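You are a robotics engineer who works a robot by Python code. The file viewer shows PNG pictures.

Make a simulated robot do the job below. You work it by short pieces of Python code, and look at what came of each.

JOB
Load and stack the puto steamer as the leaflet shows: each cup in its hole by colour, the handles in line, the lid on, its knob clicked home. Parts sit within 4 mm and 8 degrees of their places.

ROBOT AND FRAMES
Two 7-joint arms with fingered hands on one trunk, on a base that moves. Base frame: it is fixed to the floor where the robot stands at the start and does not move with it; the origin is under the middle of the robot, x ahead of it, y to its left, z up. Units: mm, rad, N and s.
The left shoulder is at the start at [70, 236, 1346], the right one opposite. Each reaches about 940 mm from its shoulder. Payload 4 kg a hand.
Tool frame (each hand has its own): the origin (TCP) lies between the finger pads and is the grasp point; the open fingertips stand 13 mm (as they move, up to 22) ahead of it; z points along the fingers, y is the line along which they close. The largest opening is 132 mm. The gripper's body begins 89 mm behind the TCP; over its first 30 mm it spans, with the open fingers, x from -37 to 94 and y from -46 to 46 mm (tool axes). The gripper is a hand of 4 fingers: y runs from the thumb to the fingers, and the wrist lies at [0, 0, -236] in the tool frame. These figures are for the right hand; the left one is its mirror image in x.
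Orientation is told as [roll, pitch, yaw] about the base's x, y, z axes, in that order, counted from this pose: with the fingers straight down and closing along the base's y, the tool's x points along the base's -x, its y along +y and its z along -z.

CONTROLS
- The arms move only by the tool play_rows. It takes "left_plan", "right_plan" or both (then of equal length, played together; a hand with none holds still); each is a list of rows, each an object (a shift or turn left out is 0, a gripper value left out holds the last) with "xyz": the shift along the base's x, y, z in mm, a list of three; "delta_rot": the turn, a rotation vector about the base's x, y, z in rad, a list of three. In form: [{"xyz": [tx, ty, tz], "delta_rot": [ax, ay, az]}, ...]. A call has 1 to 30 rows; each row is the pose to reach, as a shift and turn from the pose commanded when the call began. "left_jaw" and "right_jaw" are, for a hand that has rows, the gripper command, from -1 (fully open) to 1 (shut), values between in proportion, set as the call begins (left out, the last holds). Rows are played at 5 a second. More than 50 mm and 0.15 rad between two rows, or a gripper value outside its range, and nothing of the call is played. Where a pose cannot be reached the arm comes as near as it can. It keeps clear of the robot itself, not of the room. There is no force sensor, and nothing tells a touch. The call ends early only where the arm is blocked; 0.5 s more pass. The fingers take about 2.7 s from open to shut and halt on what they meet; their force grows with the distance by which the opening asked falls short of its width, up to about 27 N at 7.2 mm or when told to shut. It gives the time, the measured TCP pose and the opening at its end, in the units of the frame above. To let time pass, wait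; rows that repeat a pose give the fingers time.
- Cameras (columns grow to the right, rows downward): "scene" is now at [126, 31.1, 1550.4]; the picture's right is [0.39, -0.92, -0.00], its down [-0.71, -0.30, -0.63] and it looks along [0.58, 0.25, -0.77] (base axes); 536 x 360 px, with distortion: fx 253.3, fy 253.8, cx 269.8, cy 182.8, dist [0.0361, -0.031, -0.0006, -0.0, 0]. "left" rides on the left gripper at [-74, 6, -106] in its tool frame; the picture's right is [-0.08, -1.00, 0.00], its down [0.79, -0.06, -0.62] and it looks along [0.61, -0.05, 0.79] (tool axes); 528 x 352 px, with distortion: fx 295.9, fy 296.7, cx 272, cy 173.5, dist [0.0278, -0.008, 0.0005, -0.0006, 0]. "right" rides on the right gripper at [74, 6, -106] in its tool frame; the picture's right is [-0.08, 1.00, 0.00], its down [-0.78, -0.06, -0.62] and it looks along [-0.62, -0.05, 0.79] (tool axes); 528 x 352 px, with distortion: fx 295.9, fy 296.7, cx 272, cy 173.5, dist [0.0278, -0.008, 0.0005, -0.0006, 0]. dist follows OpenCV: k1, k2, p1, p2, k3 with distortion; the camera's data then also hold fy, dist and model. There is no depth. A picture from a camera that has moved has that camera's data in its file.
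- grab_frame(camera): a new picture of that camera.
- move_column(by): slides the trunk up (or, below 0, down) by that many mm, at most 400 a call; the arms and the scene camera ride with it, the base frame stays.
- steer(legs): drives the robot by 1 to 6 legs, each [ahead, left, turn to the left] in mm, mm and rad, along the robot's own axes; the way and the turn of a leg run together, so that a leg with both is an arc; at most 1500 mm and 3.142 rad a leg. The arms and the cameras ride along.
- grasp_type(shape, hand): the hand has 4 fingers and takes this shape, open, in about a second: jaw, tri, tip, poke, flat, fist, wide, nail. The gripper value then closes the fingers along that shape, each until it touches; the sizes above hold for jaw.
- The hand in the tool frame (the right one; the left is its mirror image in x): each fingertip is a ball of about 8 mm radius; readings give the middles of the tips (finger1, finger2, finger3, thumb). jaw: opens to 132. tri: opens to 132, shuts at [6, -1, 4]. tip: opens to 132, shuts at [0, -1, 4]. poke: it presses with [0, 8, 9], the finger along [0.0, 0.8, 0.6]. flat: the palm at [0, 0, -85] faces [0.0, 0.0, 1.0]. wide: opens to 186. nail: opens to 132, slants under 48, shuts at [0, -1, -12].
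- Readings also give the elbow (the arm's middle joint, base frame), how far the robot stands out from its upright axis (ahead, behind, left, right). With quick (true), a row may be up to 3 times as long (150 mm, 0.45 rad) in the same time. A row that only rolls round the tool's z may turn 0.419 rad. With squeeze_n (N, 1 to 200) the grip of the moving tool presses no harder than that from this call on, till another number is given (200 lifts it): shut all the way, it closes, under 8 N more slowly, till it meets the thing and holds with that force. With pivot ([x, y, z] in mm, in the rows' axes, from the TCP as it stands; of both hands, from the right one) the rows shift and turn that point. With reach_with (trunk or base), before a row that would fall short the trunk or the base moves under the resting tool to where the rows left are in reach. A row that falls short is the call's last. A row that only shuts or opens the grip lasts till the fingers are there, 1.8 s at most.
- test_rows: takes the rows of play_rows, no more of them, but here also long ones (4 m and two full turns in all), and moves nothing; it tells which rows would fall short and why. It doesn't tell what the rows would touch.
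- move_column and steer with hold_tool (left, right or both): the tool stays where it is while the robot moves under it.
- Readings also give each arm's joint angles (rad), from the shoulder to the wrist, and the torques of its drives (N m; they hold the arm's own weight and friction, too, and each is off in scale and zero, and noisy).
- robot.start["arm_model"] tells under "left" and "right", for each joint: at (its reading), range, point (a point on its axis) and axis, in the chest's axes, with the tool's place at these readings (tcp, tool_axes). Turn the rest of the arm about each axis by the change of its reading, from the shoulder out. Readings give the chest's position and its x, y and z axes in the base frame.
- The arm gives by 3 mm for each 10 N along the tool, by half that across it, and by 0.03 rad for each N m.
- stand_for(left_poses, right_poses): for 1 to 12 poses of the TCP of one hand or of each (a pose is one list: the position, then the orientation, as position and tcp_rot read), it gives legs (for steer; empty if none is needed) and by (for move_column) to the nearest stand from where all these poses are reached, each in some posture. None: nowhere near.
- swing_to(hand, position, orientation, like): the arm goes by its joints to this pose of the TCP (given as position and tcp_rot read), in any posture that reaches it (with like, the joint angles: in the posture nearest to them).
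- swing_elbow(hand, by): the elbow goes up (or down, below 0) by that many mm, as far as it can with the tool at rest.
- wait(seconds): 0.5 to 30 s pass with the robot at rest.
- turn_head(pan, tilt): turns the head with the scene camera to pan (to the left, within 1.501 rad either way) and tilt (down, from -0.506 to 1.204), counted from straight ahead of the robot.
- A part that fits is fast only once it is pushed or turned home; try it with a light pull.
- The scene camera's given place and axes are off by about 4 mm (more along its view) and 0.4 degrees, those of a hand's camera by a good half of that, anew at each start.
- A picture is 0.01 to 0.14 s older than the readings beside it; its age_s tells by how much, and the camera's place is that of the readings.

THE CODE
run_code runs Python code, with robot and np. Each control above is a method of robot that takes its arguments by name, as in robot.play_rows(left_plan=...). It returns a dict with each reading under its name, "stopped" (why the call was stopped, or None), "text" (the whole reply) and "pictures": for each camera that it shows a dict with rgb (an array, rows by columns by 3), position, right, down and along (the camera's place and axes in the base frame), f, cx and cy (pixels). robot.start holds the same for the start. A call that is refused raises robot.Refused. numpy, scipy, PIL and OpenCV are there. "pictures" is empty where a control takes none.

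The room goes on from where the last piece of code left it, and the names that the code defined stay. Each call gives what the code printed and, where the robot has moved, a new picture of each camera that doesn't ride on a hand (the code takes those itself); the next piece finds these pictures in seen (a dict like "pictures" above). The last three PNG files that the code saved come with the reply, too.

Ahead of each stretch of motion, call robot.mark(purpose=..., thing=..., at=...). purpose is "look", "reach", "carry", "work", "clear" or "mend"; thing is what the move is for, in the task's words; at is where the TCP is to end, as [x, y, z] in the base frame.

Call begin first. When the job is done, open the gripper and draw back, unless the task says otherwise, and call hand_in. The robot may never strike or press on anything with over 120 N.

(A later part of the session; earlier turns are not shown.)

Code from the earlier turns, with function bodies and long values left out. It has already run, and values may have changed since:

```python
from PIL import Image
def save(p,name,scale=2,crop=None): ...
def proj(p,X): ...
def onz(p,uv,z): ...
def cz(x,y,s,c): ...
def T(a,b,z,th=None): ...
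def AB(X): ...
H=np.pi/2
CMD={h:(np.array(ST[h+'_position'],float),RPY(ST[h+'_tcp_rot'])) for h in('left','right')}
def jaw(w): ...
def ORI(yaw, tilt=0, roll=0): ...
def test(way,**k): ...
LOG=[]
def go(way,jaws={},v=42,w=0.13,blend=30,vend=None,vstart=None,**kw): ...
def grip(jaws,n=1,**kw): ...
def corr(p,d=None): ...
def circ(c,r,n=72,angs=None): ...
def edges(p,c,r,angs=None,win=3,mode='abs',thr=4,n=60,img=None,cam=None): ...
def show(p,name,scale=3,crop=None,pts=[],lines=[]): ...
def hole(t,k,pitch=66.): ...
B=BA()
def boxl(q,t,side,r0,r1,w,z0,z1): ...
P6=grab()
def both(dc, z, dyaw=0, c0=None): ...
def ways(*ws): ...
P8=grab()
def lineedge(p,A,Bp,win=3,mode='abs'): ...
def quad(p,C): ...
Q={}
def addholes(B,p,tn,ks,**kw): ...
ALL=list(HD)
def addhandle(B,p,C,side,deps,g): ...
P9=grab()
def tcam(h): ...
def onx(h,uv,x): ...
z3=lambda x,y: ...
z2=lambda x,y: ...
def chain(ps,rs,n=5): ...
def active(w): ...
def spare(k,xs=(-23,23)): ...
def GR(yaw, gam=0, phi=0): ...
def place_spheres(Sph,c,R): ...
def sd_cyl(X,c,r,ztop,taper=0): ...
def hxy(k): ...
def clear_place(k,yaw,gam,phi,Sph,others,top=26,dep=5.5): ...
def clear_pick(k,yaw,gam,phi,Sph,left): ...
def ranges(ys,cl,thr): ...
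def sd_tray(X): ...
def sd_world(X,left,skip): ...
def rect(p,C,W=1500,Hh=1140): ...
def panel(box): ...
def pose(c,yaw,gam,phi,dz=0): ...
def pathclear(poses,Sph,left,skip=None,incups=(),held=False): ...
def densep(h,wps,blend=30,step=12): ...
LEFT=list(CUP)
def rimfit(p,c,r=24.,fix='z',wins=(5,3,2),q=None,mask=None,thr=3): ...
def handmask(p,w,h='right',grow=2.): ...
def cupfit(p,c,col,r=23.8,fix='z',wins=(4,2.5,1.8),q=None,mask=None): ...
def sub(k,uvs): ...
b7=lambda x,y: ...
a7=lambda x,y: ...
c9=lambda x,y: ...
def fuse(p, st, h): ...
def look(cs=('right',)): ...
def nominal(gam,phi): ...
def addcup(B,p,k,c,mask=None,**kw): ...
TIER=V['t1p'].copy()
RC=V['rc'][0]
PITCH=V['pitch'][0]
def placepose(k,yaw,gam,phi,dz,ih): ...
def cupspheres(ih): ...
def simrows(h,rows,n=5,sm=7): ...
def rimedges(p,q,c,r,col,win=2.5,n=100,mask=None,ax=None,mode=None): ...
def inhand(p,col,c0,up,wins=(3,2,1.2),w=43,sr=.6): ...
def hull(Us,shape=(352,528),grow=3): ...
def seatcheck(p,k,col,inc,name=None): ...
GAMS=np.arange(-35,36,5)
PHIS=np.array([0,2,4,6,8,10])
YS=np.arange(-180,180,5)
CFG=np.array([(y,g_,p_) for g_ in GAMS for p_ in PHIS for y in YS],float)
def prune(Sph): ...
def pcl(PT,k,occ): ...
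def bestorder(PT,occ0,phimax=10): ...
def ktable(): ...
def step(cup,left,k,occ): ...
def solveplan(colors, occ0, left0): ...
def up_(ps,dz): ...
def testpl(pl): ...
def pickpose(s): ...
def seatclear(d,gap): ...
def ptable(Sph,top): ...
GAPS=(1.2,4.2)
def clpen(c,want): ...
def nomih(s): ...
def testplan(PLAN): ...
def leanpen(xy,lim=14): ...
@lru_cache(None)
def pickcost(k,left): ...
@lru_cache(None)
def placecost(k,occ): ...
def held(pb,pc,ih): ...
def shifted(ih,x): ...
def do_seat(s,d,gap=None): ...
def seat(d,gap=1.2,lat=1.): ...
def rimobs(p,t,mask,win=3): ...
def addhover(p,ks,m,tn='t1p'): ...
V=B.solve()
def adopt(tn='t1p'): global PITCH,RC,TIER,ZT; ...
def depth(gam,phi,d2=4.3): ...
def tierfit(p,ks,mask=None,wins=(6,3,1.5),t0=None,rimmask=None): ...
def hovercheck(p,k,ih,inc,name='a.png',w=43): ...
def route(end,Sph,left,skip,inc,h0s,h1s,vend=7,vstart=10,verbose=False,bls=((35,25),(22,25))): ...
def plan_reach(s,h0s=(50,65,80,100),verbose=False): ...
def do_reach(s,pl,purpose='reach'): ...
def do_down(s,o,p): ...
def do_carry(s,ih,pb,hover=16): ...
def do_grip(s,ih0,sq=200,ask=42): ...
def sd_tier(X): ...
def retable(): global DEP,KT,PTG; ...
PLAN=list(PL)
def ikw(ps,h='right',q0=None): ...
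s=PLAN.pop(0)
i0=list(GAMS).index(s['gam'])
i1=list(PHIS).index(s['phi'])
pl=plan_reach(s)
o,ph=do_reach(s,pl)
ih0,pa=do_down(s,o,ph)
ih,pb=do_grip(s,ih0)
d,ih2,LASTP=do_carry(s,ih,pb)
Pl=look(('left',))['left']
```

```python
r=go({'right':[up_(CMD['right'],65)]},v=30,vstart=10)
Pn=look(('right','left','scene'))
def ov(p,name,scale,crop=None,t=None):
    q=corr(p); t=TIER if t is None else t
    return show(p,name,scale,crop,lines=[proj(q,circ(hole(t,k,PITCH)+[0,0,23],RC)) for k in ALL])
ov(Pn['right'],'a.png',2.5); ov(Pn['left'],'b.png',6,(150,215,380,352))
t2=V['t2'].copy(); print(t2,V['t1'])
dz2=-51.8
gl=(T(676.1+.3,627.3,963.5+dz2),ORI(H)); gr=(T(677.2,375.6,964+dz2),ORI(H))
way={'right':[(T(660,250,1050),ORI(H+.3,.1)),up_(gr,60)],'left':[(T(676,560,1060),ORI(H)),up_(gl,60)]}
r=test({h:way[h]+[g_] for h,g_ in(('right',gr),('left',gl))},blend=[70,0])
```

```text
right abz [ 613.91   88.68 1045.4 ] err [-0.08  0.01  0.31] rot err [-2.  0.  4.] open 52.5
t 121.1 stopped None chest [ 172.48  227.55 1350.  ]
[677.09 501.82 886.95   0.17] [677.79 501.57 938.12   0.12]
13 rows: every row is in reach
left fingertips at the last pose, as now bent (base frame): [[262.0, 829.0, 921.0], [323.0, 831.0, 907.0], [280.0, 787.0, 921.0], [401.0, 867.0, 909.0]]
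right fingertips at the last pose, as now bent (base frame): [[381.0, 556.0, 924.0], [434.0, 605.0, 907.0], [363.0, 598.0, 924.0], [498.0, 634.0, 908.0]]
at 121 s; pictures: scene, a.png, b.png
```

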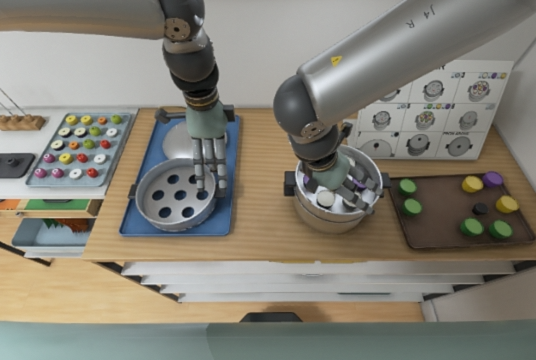

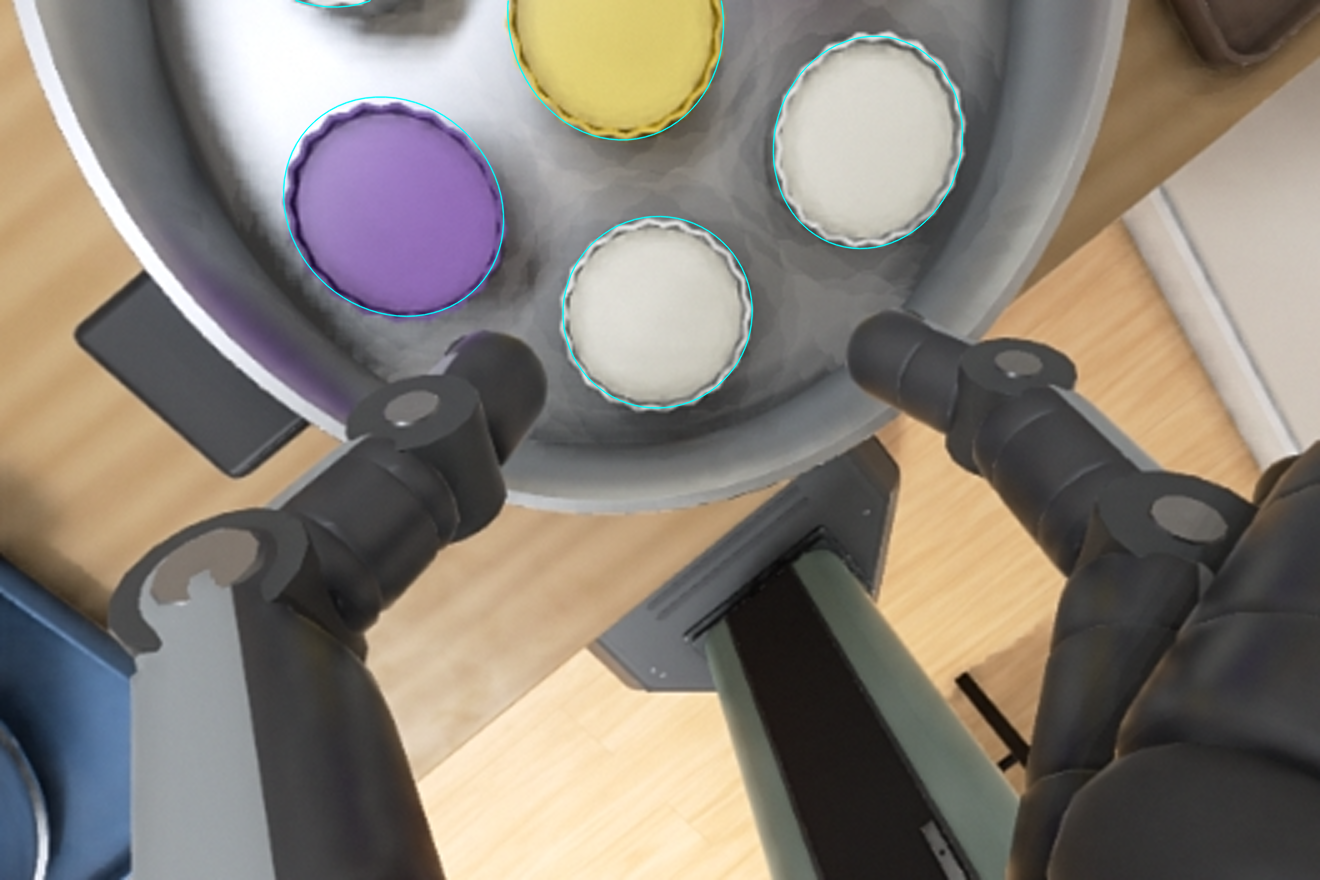

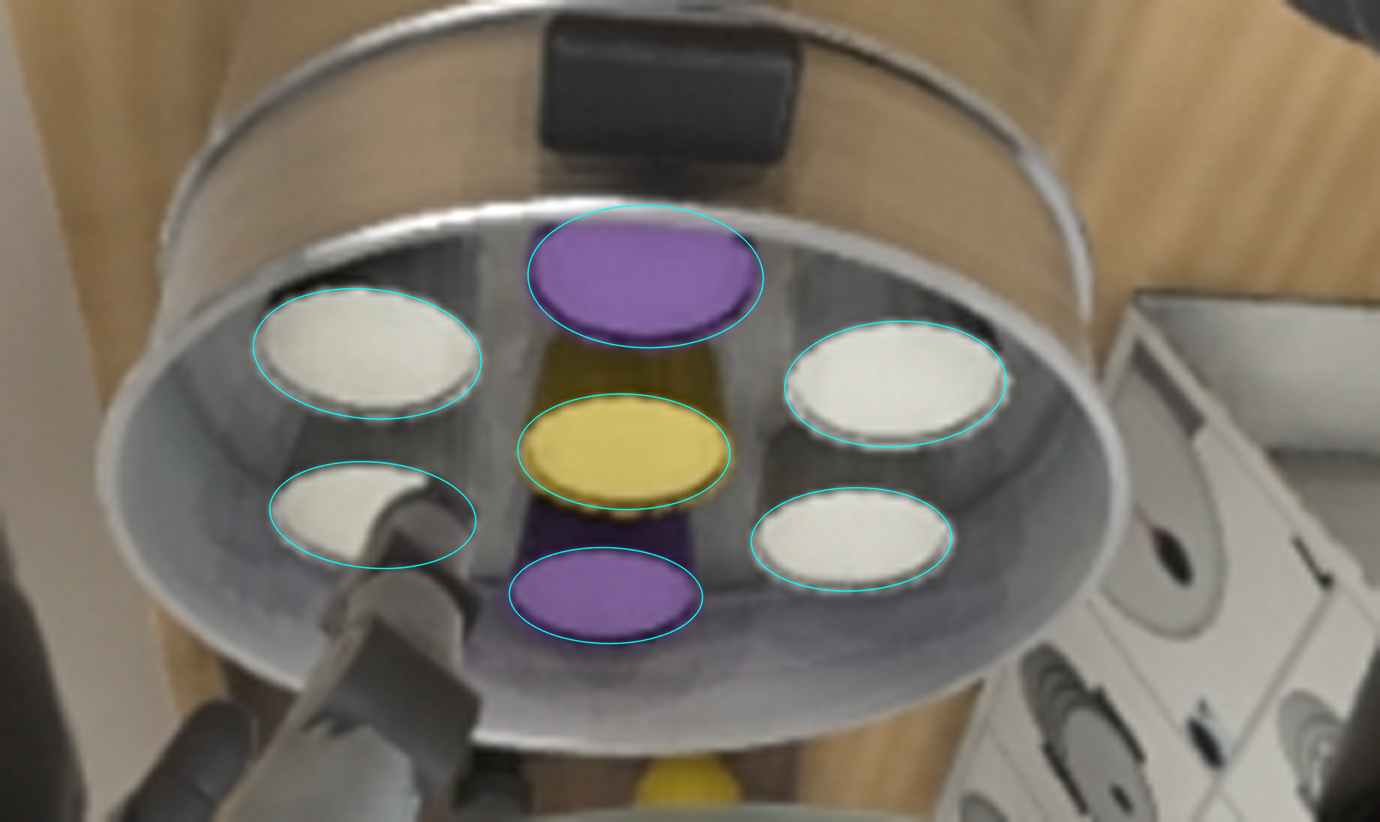

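```python
robot.mark(purpose='reach',thing='second tier, by its handles',at=list(gr[0]))
r=go(way,{'right':jaw(70),'left':jaw(72)},blend=70,vend=12)
P20=look(('left','right','scene'))
ims=[]
for h,sd in(('left',1),('right',-1)):
    q=corr(P20[h]); ims.append(show(P20[h],None,1.5,lines=boxl(q,t2,sd,108,139,46,t2[2]+18.3,t2[2]+26.3)+[proj(q,circ(hole(t2,k,PITCH),18.16)) for k in ALL]))
Image.fromarray(np.hstack(ims)).save('a.png'); ov(P20['scene'],'b.png',8,(275,130,400,240))
B.var('t2',t2)
print(len(addholes(B,P20['left'],'t2',['bl','fl','c','br','fr','r'])),len(addholes(B,P20['right'],'t2',['bl','fl','c','br','fr','l'])))
V=B.solve(); B.out(['left','right','t2','t1p'])
```

```text
right abz [677.67 376.38 972.1 ] err [ 0.47  0.78 -0.1 ] rot err [-4.  1.  1.] open 69.6
left abz [675.57 628.45 972.9 ] err [-0.83  1.15  1.2 ] rot err [ 0. -1.  3.] open 70.8
t 124.5 stopped None chest [ 172.96  230.84 1350.4 ]
6 6
left [ 0.2  -1.31 -4.62  2.03 -2.07  0.46] +- [0.52 0.67 0.71 0.97 1.26 1.12]
right [-2.12  1.38  1.65  5.17  2.06 -2.08] +- [0.41 0.51 0.64 0.83 1.1  0.96]
t2 [677.22 501.87 886.76   0.19] +- [0.49 0.48 0.92 0.1 ]
t1p [671.26  52.77 957.75  -1.29] +- [0.37 0.36 0.78 0.08]
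at 125 s; pictures: scene, a.png, b.png
```

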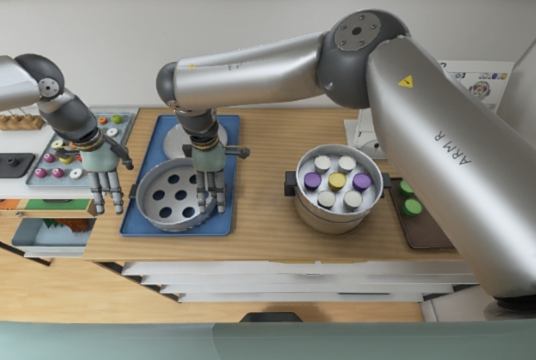

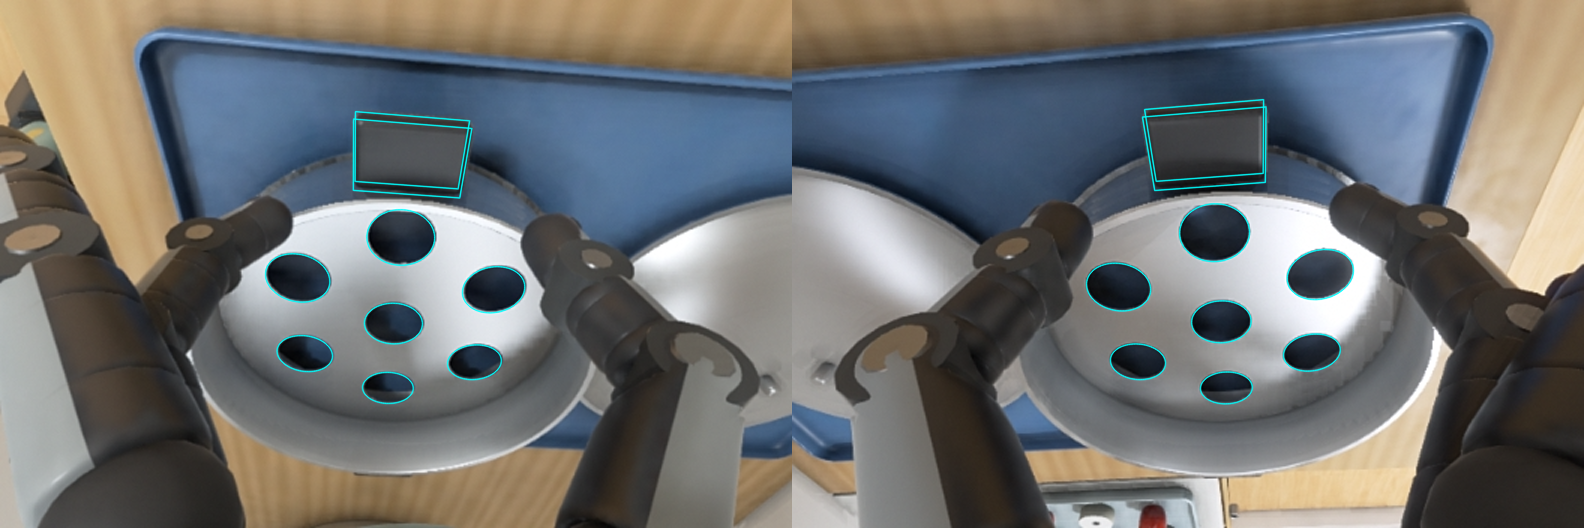

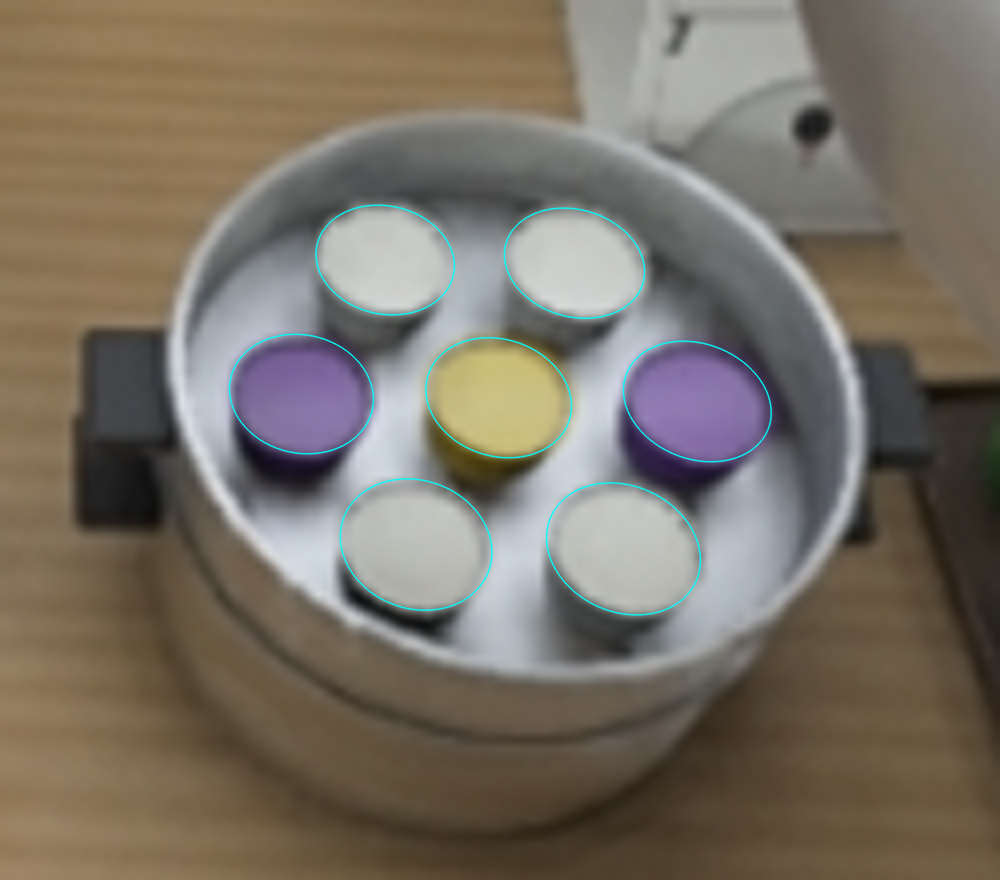

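```python
adopt(); t2=V['t2'].copy()
gl=(T(t2[0]-.2-126*np.radians(t2[3]),t2[1]+125.3,t2[2]+25.6),ORI(H)); gr=(T(t2[0]-.2+126*np.radians(t2[3]),t2[1]-125.8,t2[2]+26),ORI(H))
r=go({'left':[gl],'right':[gr]},v=22,vend=6)
r=grip({'left':1,'right':1},squeeze_n=15)
P21=look(('left','right'))
save(np.vstack([np.hstack([P6['left']['rgb'],P6['right']['rgb']]),np.hstack([P21['left']['rgb'],P21['right']['rgb']])]),'a.png',1.5)
G0={h:CMD[h] for h in CMD}; dy=TIER[3]-t2[3]; dzs=TIER[2]+51.6-t2[2]; print(dzs)
way=ways(both(t2,110,0,t2),both(t2[:2]+[0,-130],dzs+45,0,t2),both(TIER[:2]+[0,25],dzs+45,dy,t2),both(TIER,dzs+28,dy,t2))
r=test(way,blend=[55,60,25],v=36)
```

```text
left abz [675.75 627.38 912.7 ] err [-0.85  0.21  0.34] rot err [ 0. -1.  3.] open 70.8
right abz [677.37 375.21 911.7 ] err [-0.07 -0.86 -1.06] rot err [-4.  2.  1.] open 69.6
t 125.9 stopped None chest [ 171.52  229.83 1350.5 ]
left abz [675.65 627.65 912.8 ] err [-0.95  0.47  0.44] rot err [-1.  1.  3.] open 43.0
right abz [677.41 375.3  911.7 ] err [-0.03 -0.77 -1.06] rot err [-4.  2.  1.] open 42.6
t 128.0 stopped None chest [ 171.51  230.06 1350.3 ]
122.5920615051607
18 rows: every row is in reach
left fingertips at the last pose, as now bent (base frame): [[450.0, 424.0, 1065.0], [516.0, 427.0, 1058.0], [468.0, 382.0, 1065.0], [572.0, 450.0, 1060.0]]
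right fingertips at the last pose, as now bent (base frame): [[566.0, 150.0, 1065.0], [614.0, 195.0, 1058.0], [547.0, 192.0, 1066.0], [669.0, 217.0, 1060.0]]
at 128 s; pictures: scene, a.png
```

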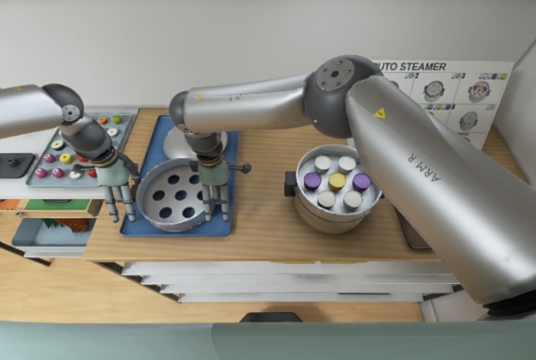

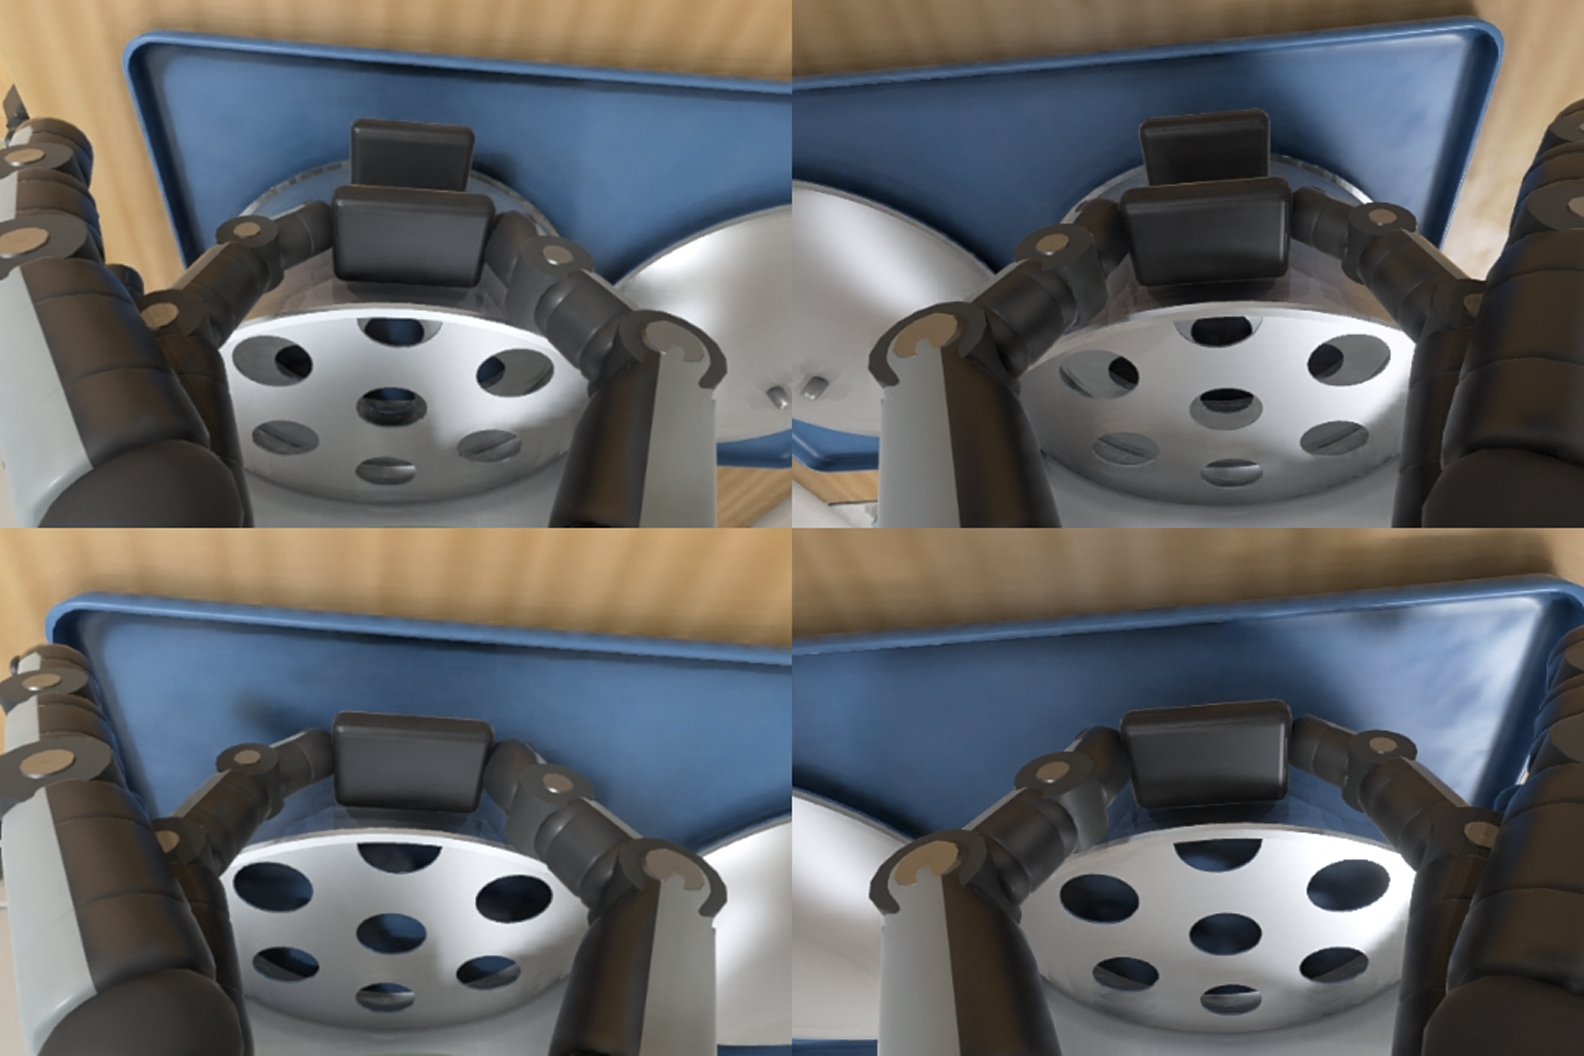

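```python
robot.mark(purpose='carry',thing='second tier onto the first',at=list(both(TIER,dzs,dy,t2)['right'][0]))
r=go(way,blend=[55,60,25],v=34,vstart=6,vend=7)
P22=look(('left','right','scene')); ST22=r
save(np.vstack([np.hstack([P8['left']['rgb'],P8['right']['rgb']]),np.hstack([P22['left']['rgb'],P22['right']['rgb']])]),'a.png',1.5)
B.var('t2h',[TIER[0],TIER[1],TIER[2]+51.6+28,TIER[3]])
print(len(addholes(B,P22['left'],'t2h',['bl','fl','c','br','fr','r'])),len(addholes(B,P22['right'],'t2h',['bl','fl','c','br','fr','l'])))
Q['L22']=quad(P22['left'],Q['L8']); Q['R22']=quad(P22['right'],Q['R8'])
g1=lambda V:V['t1p']+[0,0,V['rimh'][0],0]
addhandle(B,P22['left'],Q['L22'],1,['t1p','rimh'],g1);addhandle(B,P22['right'],Q['R22'],-1,['t1p','rimh'],g1)
ims=[]
for n,p,ang in(('L22',P22['left'],np.arange(68,113,2.)),('R22',P22['right'],np.arange(246,296,2.))):
    e=edges(p,T(*g1(V)[:3]),111.6,angs=ang,win=4,mode='down',cam=corr(p)); B.circle(p,e,['t1p','rimh','rimo'],lambda V:(T(*g1(V)[:3]),V['rimo'][0]),sig=.6,neff=3)
    ims.append(show(p,None,3,(160,30,400,160),pts=[e],lines=[Q[n]]))
Image.fromarray(np.hstack(ims)).save('b.png')
V=B.solve(); B.out(['t2h','t1p','pot','rimh'])
```

```text
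left abz [ 672.97  178.5  1064.3 ] err [-0.9   0.45  1.35] rot err [-1. -2. -0.] open 42.8
right abz [ 668.75  -72.27 1063.3 ] err [ 0.52  0.72 -0.05] rot err [-2.  0.  1.] open 42.4
t 133.5 stopped None chest [ 170.95  225.6  1351.5 ]
6 6
t2h [ 672.43   53.68 1037.58   -1.09] +- [0.38 0.39 0.83 0.1 ]
t1p [671.12  52.75 957.72  -1.33] +- [0.35 0.34 0.78 0.07]
pot [671.36  52.37 944.77] +- [0.47 0.4  0.91]
rimh [39.32] +- [0.2]
at 133 s; pictures: scene, a.png, b.png
```

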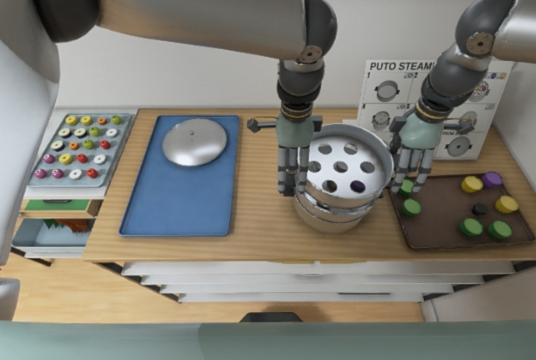

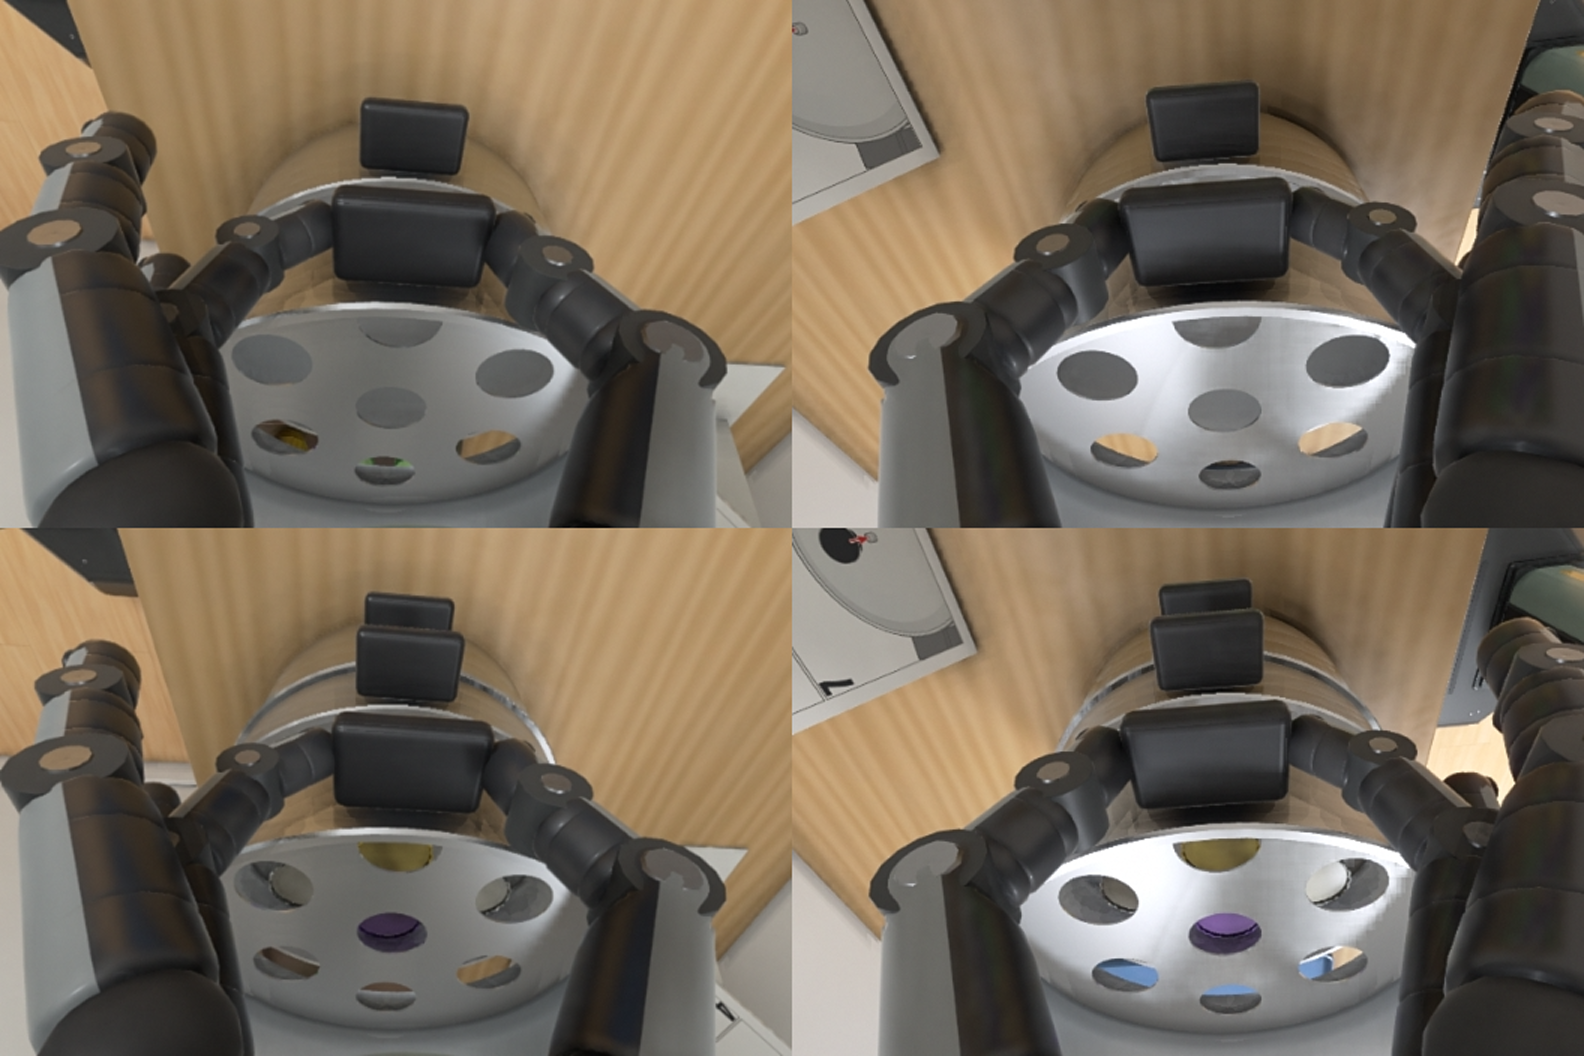

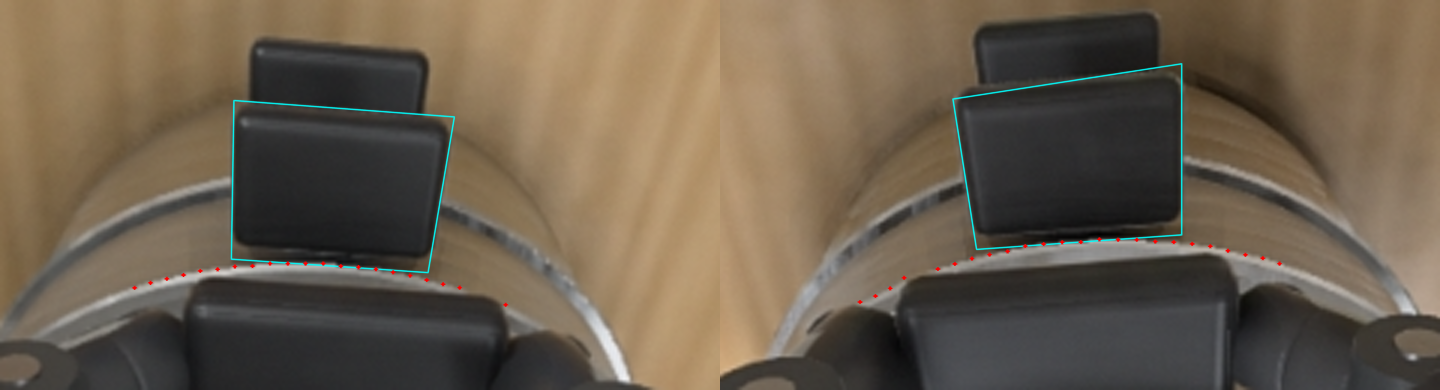

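```python
d2=V['t1p'][:2]-V['t2h'][:2]; dy2=V['t1p'][3]-V['t2h'][3]; tgt=TIER[:2]+d2*.85; print(d2,dy2)
r=go(ways(both(tgt,dzs+16,dy+dy2,t2),both(tgt,dzs-1.2,dy+dy2,t2)),v=10,blend=5,vend=3)
P23=look(('left','right','scene'))
save(np.vstack([np.hstack([P9['left']['rgb'],P9['right']['rgb']]),np.hstack([P23['left']['rgb'],P23['right']['rgb']])]),'a.png',1.5)
```

```text
[-1.31 -0.92] -0.2392068753204799
left abz [ 671.93  176.89 1035.3 ] err [-1.36 -0.36  1.55] rot err [ 1. -3. -2.] open 42.8
right abz [ 666.75  -74.55 1035.5 ] err [ 0.15 -0.79  1.35] rot err [-0.  0. -1.] open 42.4
t 134.7 stopped None chest [ 170.55  225.45 1351.6 ]
at 135 s; pictures: scene, a.png
```

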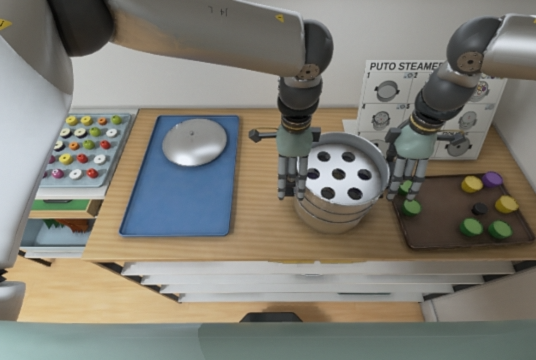

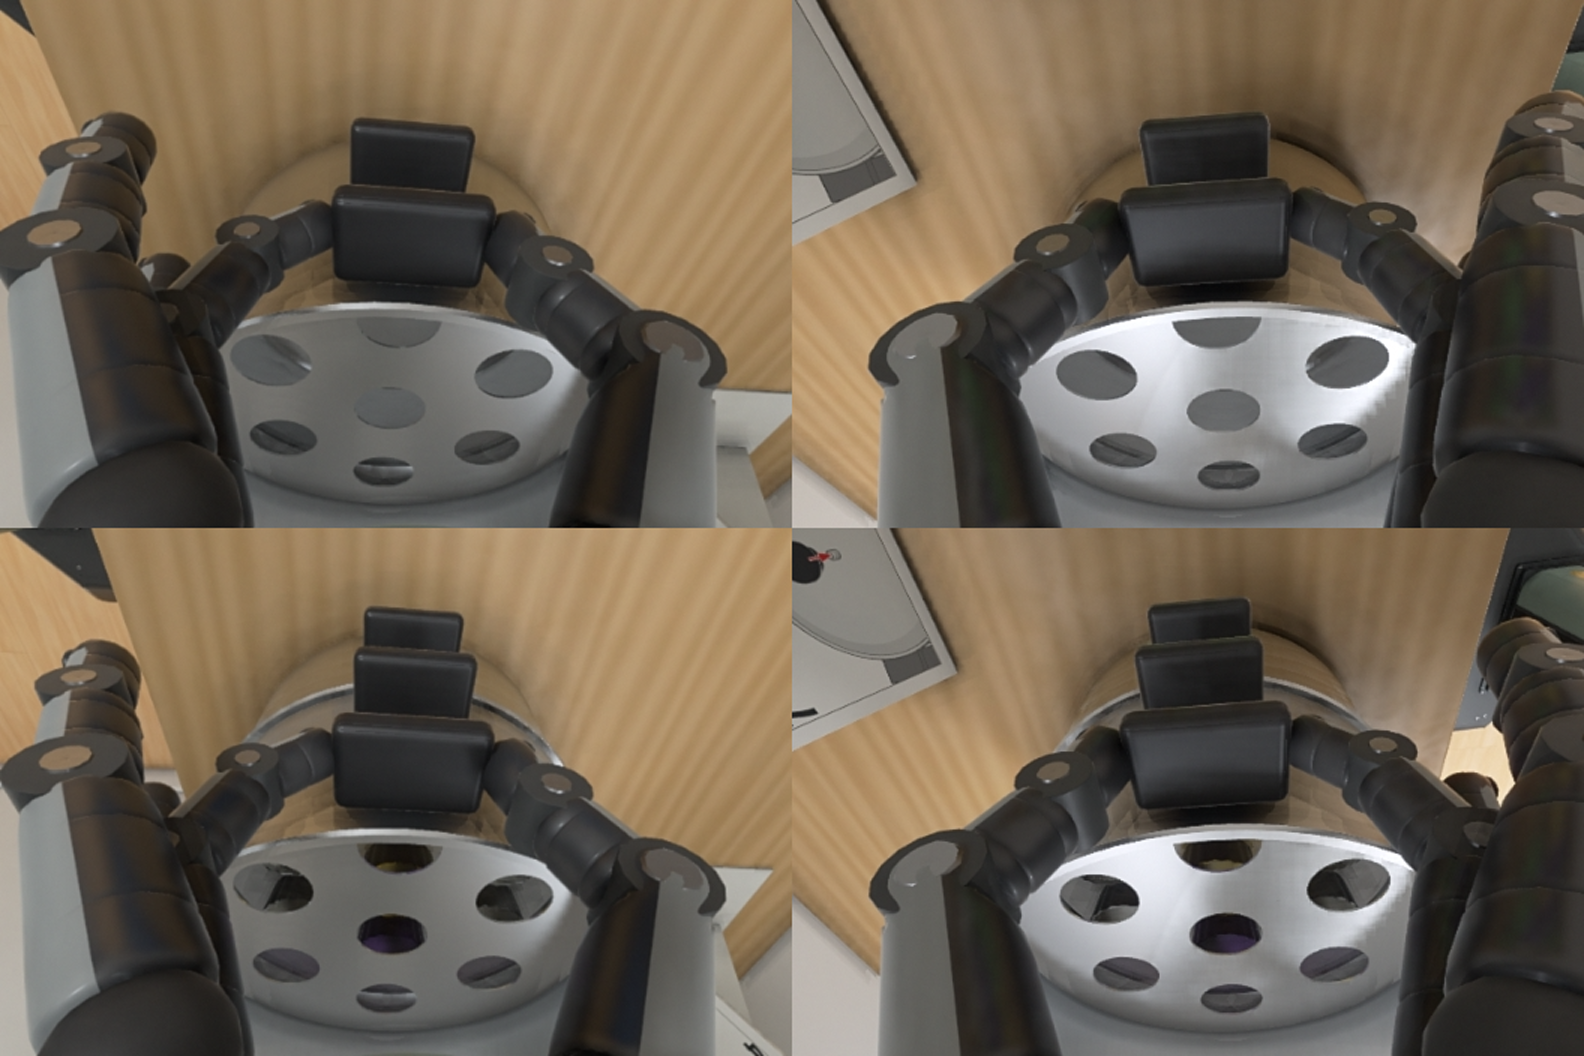

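```python
Q['L23']=quad(P23['left'],[cz(x,y-528,1.5,(0,0)) for x,y in[(354,646),(478,655),(470,712),(354,705)]]); Q['R23']=quad(P23['right'],[cz(x-792,y-528,1.5,(0,0)) for x,y in[(1135,646),(1262,636),(1262,695),(1143,705)]])
def sides(p,C):
    # only the two side edges, between rows that are surely free
    return [lineedge(p,C[0]*.75+C[3]*.25,C[0]*.25+C[3]*.75,2.5),lineedge(p,C[1]*.75+C[2]*.25,C[1]*.25+C[2]*.75,2.5)]
def handle_a(p,C,z):
    q=corr(p); Ls=sides(p,np.array(C)); return [AB(onz(q,l[2:],z))[0] for l in Ls]
for h,Cs in(('left',[[(365,606),(464,613),(458,650),(364,645)],[(354,646),(478,655),(470,712),(354,705)],[(333,712),(496,724),(484,815),(334,805)]]),('right',[[(1148,605),(1251,598),(1251,634),(1153,642)],[(1135,646),(1262,636),(1262,695),(1143,705)],[(1120,714),(1292,700),(1289,798),(1135,810)]])):
    o=[handle_a(P23[h],[cz(x-(792 if h=='right' else 0),y-528,1.5,(0,0)) for x,y in C],z) for C,z in zip(Cs,(929,981.5,1033))]
    print(h,'pot, tier1, tier2 mid a',[round(np.mean(x),1) for x in o],'width',[round(abs(x[0]-x[1]),1) for x in o])
B.var('t2p',[TIER[0],TIER[1],TIER[2]+51.6,TIER[3]])
print(len(addholes(B,P23['left'],'t2p',['bl','fl','c','br','fr','r'])),len(addholes(B,P23['right'],'t2p',['bl','fl','c','br','fr','l'])),len(addholes(B,P23['scene'],'t2p',['bl','fl','c','br','fr','r'],wins=(2,1.2))))
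V=B.solve(); B.out(['t2p','t1p','pot'])
```

```text
left pot, tier1, tier2 mid a [np.float64(674.3), np.float64(674.2), np.float64(673.2)] width [np.float64(47.1), np.float64(47.0), np.float64(47.9)]
right pot, tier1, tier2 mid a [np.float64(668.6), np.float64(668.4), np.float64(665.7)] width [np.float64(46.7), np.float64(47.1), np.float64(45.7)]
6 6 6
t2p [ 669.64   52.04 1009.3    -1.43] +- [0.6  0.57 0.92 0.1 ]
t1p [671.12  52.75 957.76  -1.33] +- [0.35 0.34 0.77 0.07]
pot [671.36  52.37 944.84] +- [0.47 0.39 0.91]
at 135 s; pictures: none, as the robot has not moved
```

```python
import inspect
print(len(CFG),CFG[:3],GAPS, ALL)
Z=look(('scene','left','right'))
save(Z['scene'],'a.png',2); save(Z['left'],'b.png',2); save(Z['right'],'c.png',2)
```

```text
6480 [[-180.  -35.    0.]
 [-175.  -35.    0.]
 [-170.  -35.    0.]] (1.2, 4.2) ['c', 'l', 'r', 'bl', 'br', 'fl', 'fr']
at 135 s; pictures: a.png, b.png, c.png
```

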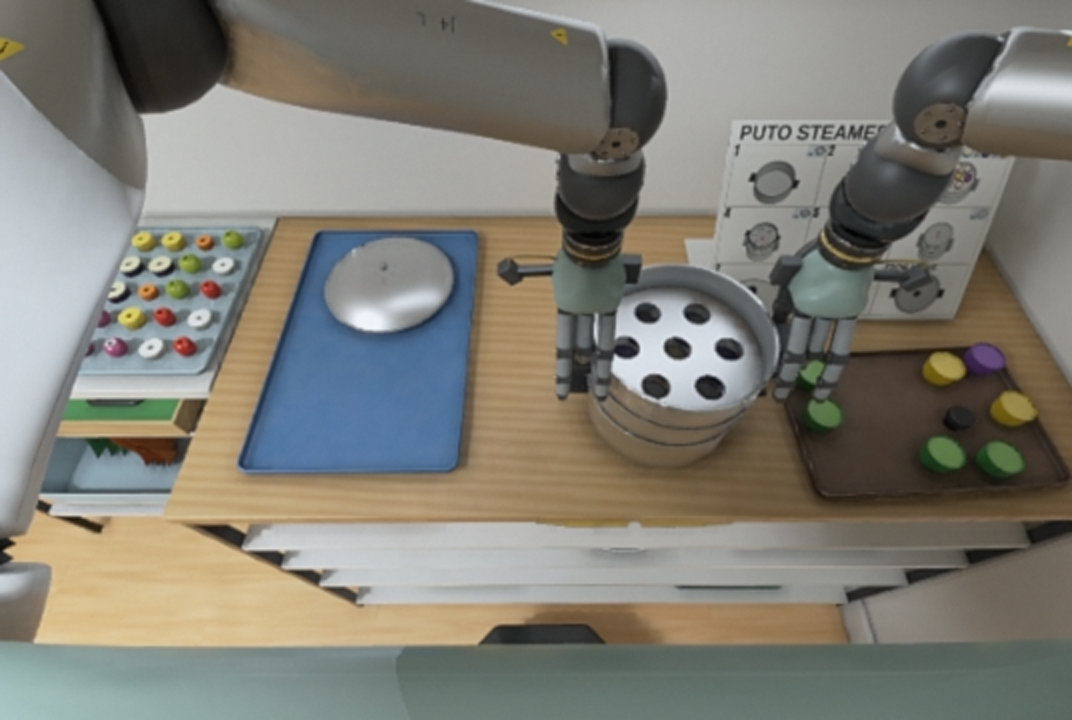

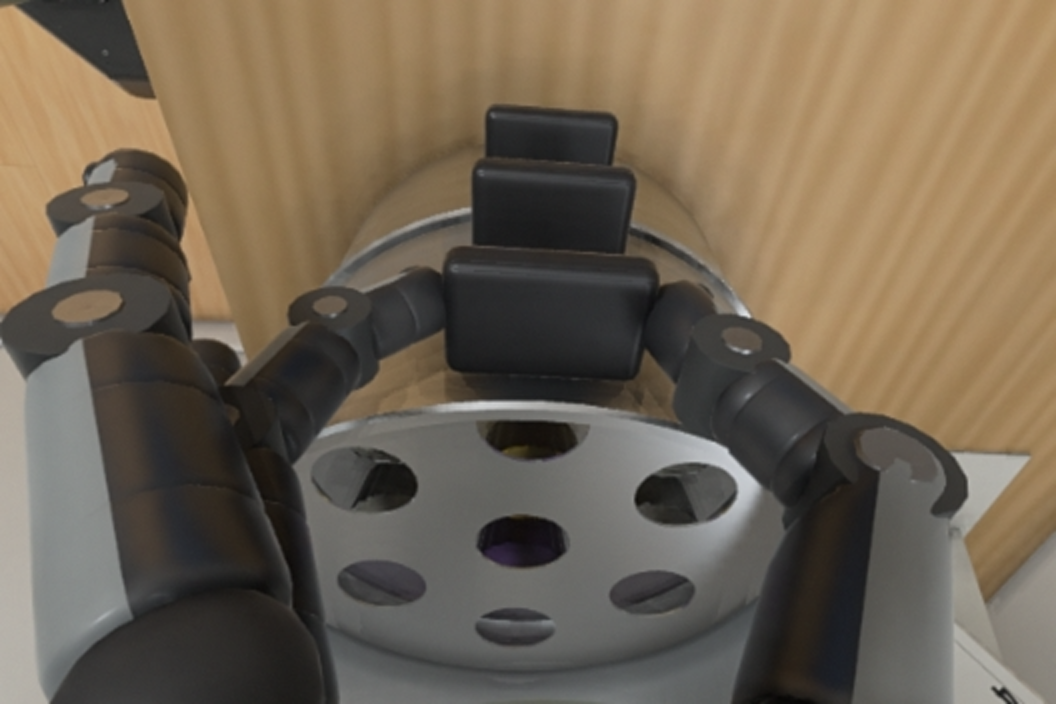

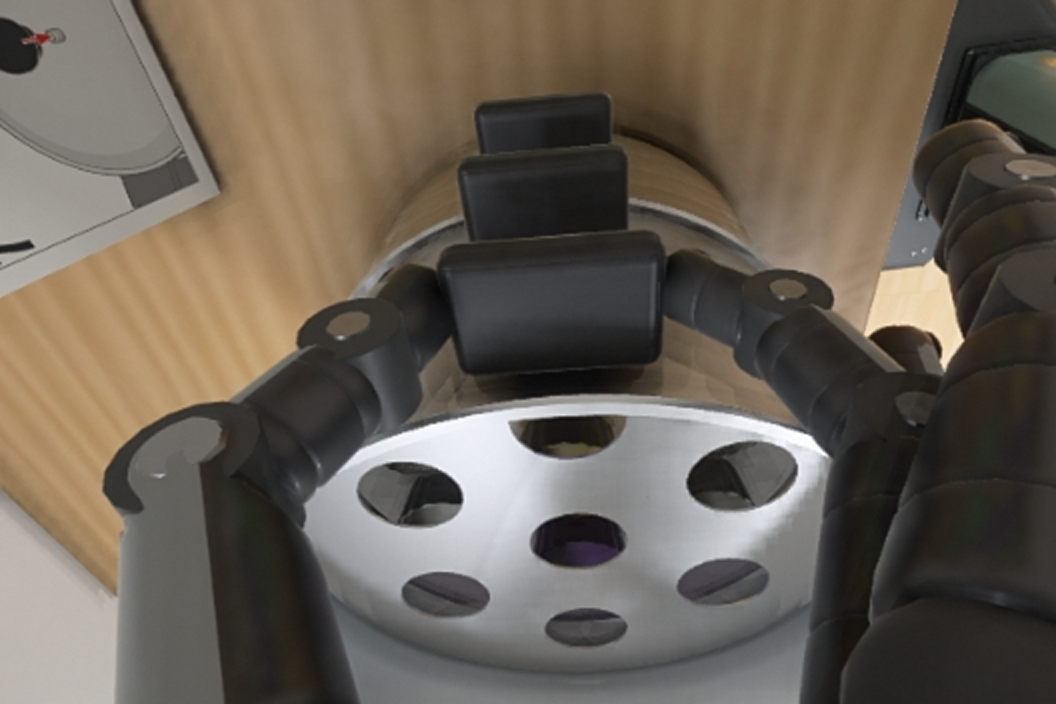

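```python
w=both(tgt+np.array([1.4,.5]),dzs-0.6,dy+dy2+.3,t2)
dd={h:AB(w[h][0]-CMD[h][0]) for h in w}; print(dd)
assert all(abs(v).max()<3 for v in dd.values())
robot.mark(purpose='carry',thing='tier 2, centred on tier 1',at=list(w['right'][0]))
r=go(ways(w),v=5)
Z2=look(('scene','left','right'))
save(Z2['left'],'b.png',2); save(Z2['right'],'c.png',2)
print(list(B.x0.keys()))
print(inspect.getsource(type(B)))
```

```text
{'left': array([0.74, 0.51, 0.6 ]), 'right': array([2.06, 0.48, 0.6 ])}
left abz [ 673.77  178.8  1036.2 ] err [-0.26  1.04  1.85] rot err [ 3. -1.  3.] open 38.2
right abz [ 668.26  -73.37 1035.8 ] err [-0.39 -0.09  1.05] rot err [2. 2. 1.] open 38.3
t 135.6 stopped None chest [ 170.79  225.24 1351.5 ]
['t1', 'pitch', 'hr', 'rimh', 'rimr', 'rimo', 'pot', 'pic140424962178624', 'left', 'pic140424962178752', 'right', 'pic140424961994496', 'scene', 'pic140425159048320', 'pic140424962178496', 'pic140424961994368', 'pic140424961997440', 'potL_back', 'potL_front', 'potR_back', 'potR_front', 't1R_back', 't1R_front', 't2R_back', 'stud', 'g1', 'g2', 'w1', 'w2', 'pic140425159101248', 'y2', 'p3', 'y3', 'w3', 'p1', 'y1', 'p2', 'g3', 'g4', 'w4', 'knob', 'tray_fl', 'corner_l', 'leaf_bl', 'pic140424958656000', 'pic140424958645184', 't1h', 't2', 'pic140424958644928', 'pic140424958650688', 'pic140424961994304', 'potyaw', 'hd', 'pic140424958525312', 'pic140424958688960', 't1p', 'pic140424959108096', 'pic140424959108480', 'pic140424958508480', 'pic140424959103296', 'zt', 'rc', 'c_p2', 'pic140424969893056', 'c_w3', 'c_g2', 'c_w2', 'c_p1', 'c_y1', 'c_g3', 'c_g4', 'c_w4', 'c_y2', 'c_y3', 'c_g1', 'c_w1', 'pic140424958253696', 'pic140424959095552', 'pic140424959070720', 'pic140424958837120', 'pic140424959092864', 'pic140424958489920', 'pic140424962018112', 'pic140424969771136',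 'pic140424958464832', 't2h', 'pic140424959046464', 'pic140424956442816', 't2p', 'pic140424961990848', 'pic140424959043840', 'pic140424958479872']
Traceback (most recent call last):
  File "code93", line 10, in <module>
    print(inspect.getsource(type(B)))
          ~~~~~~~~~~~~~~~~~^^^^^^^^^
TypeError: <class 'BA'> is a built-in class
at 136 s; pictures: scene, b.png, c.png
```

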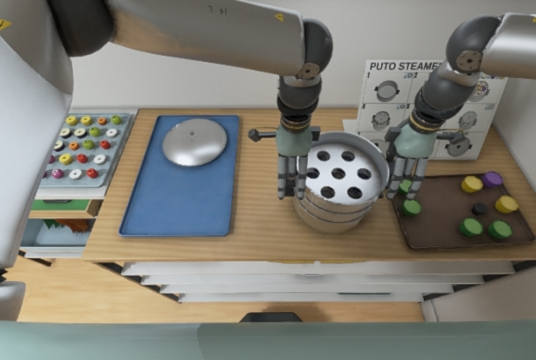

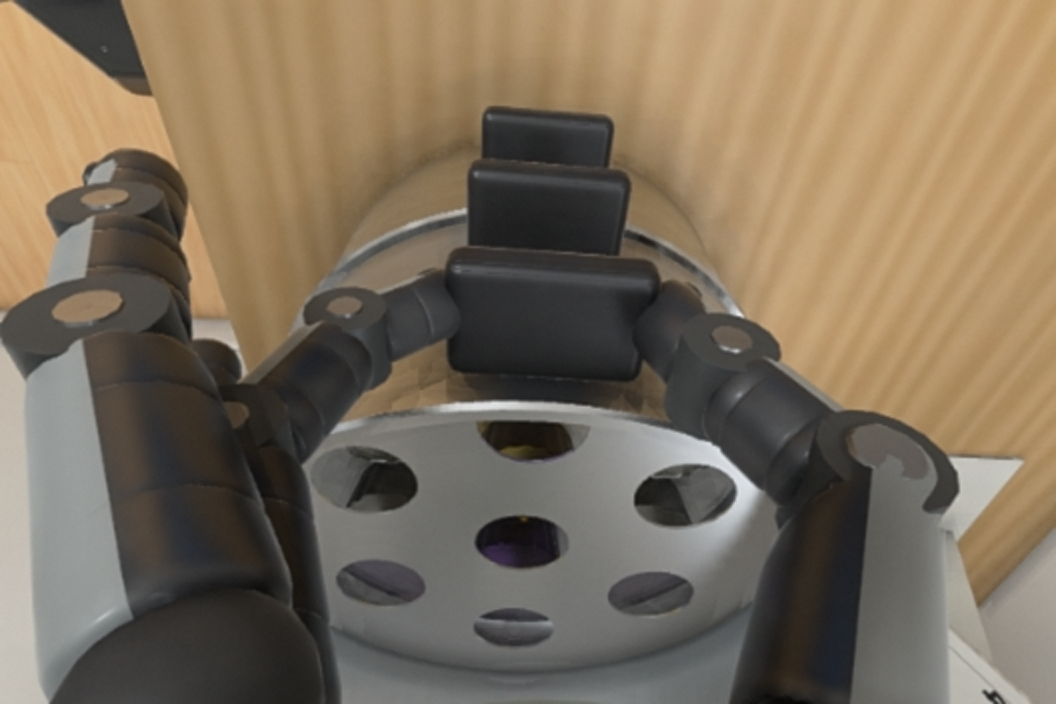

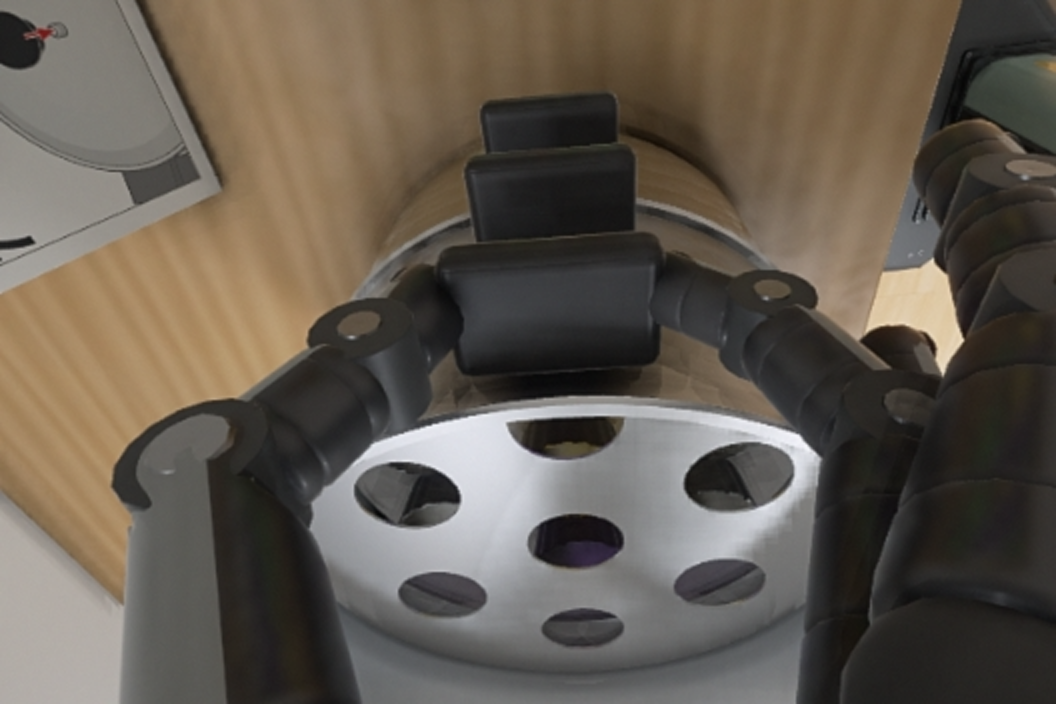

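```python
for l in LOG[-5:]: print(l[1].get('left_opening'),l[1].get('right_opening'))
robot.mark(purpose='clear',thing='tier 2',at=list(CMD['right'][0]+[0,0,55]))
r=grip({'left':jaw(68),'right':jaw(68)})
Z3=look(('scene','left','right'))
save(Z3['left'],'b.png',2); save(Z3['right'],'c.png',2)
```

```text
70.8 69.6
43.0 42.6
42.8 42.4
42.8 42.4
38.2 38.3
left abz [ 673.54  178.79 1036.1 ] err [-0.48  1.03  1.75] rot err [ 3. -1.  3.] open 67.4
right abz [ 668.58  -73.4  1035.6 ] err [-0.08 -0.12  0.85] rot err [-2.  4. -1.] open 66.1
t 137.5 stopped None chest [ 170.69  225.28 1351.5 ]
at 138 s; pictures: scene, b.png, c.png
```

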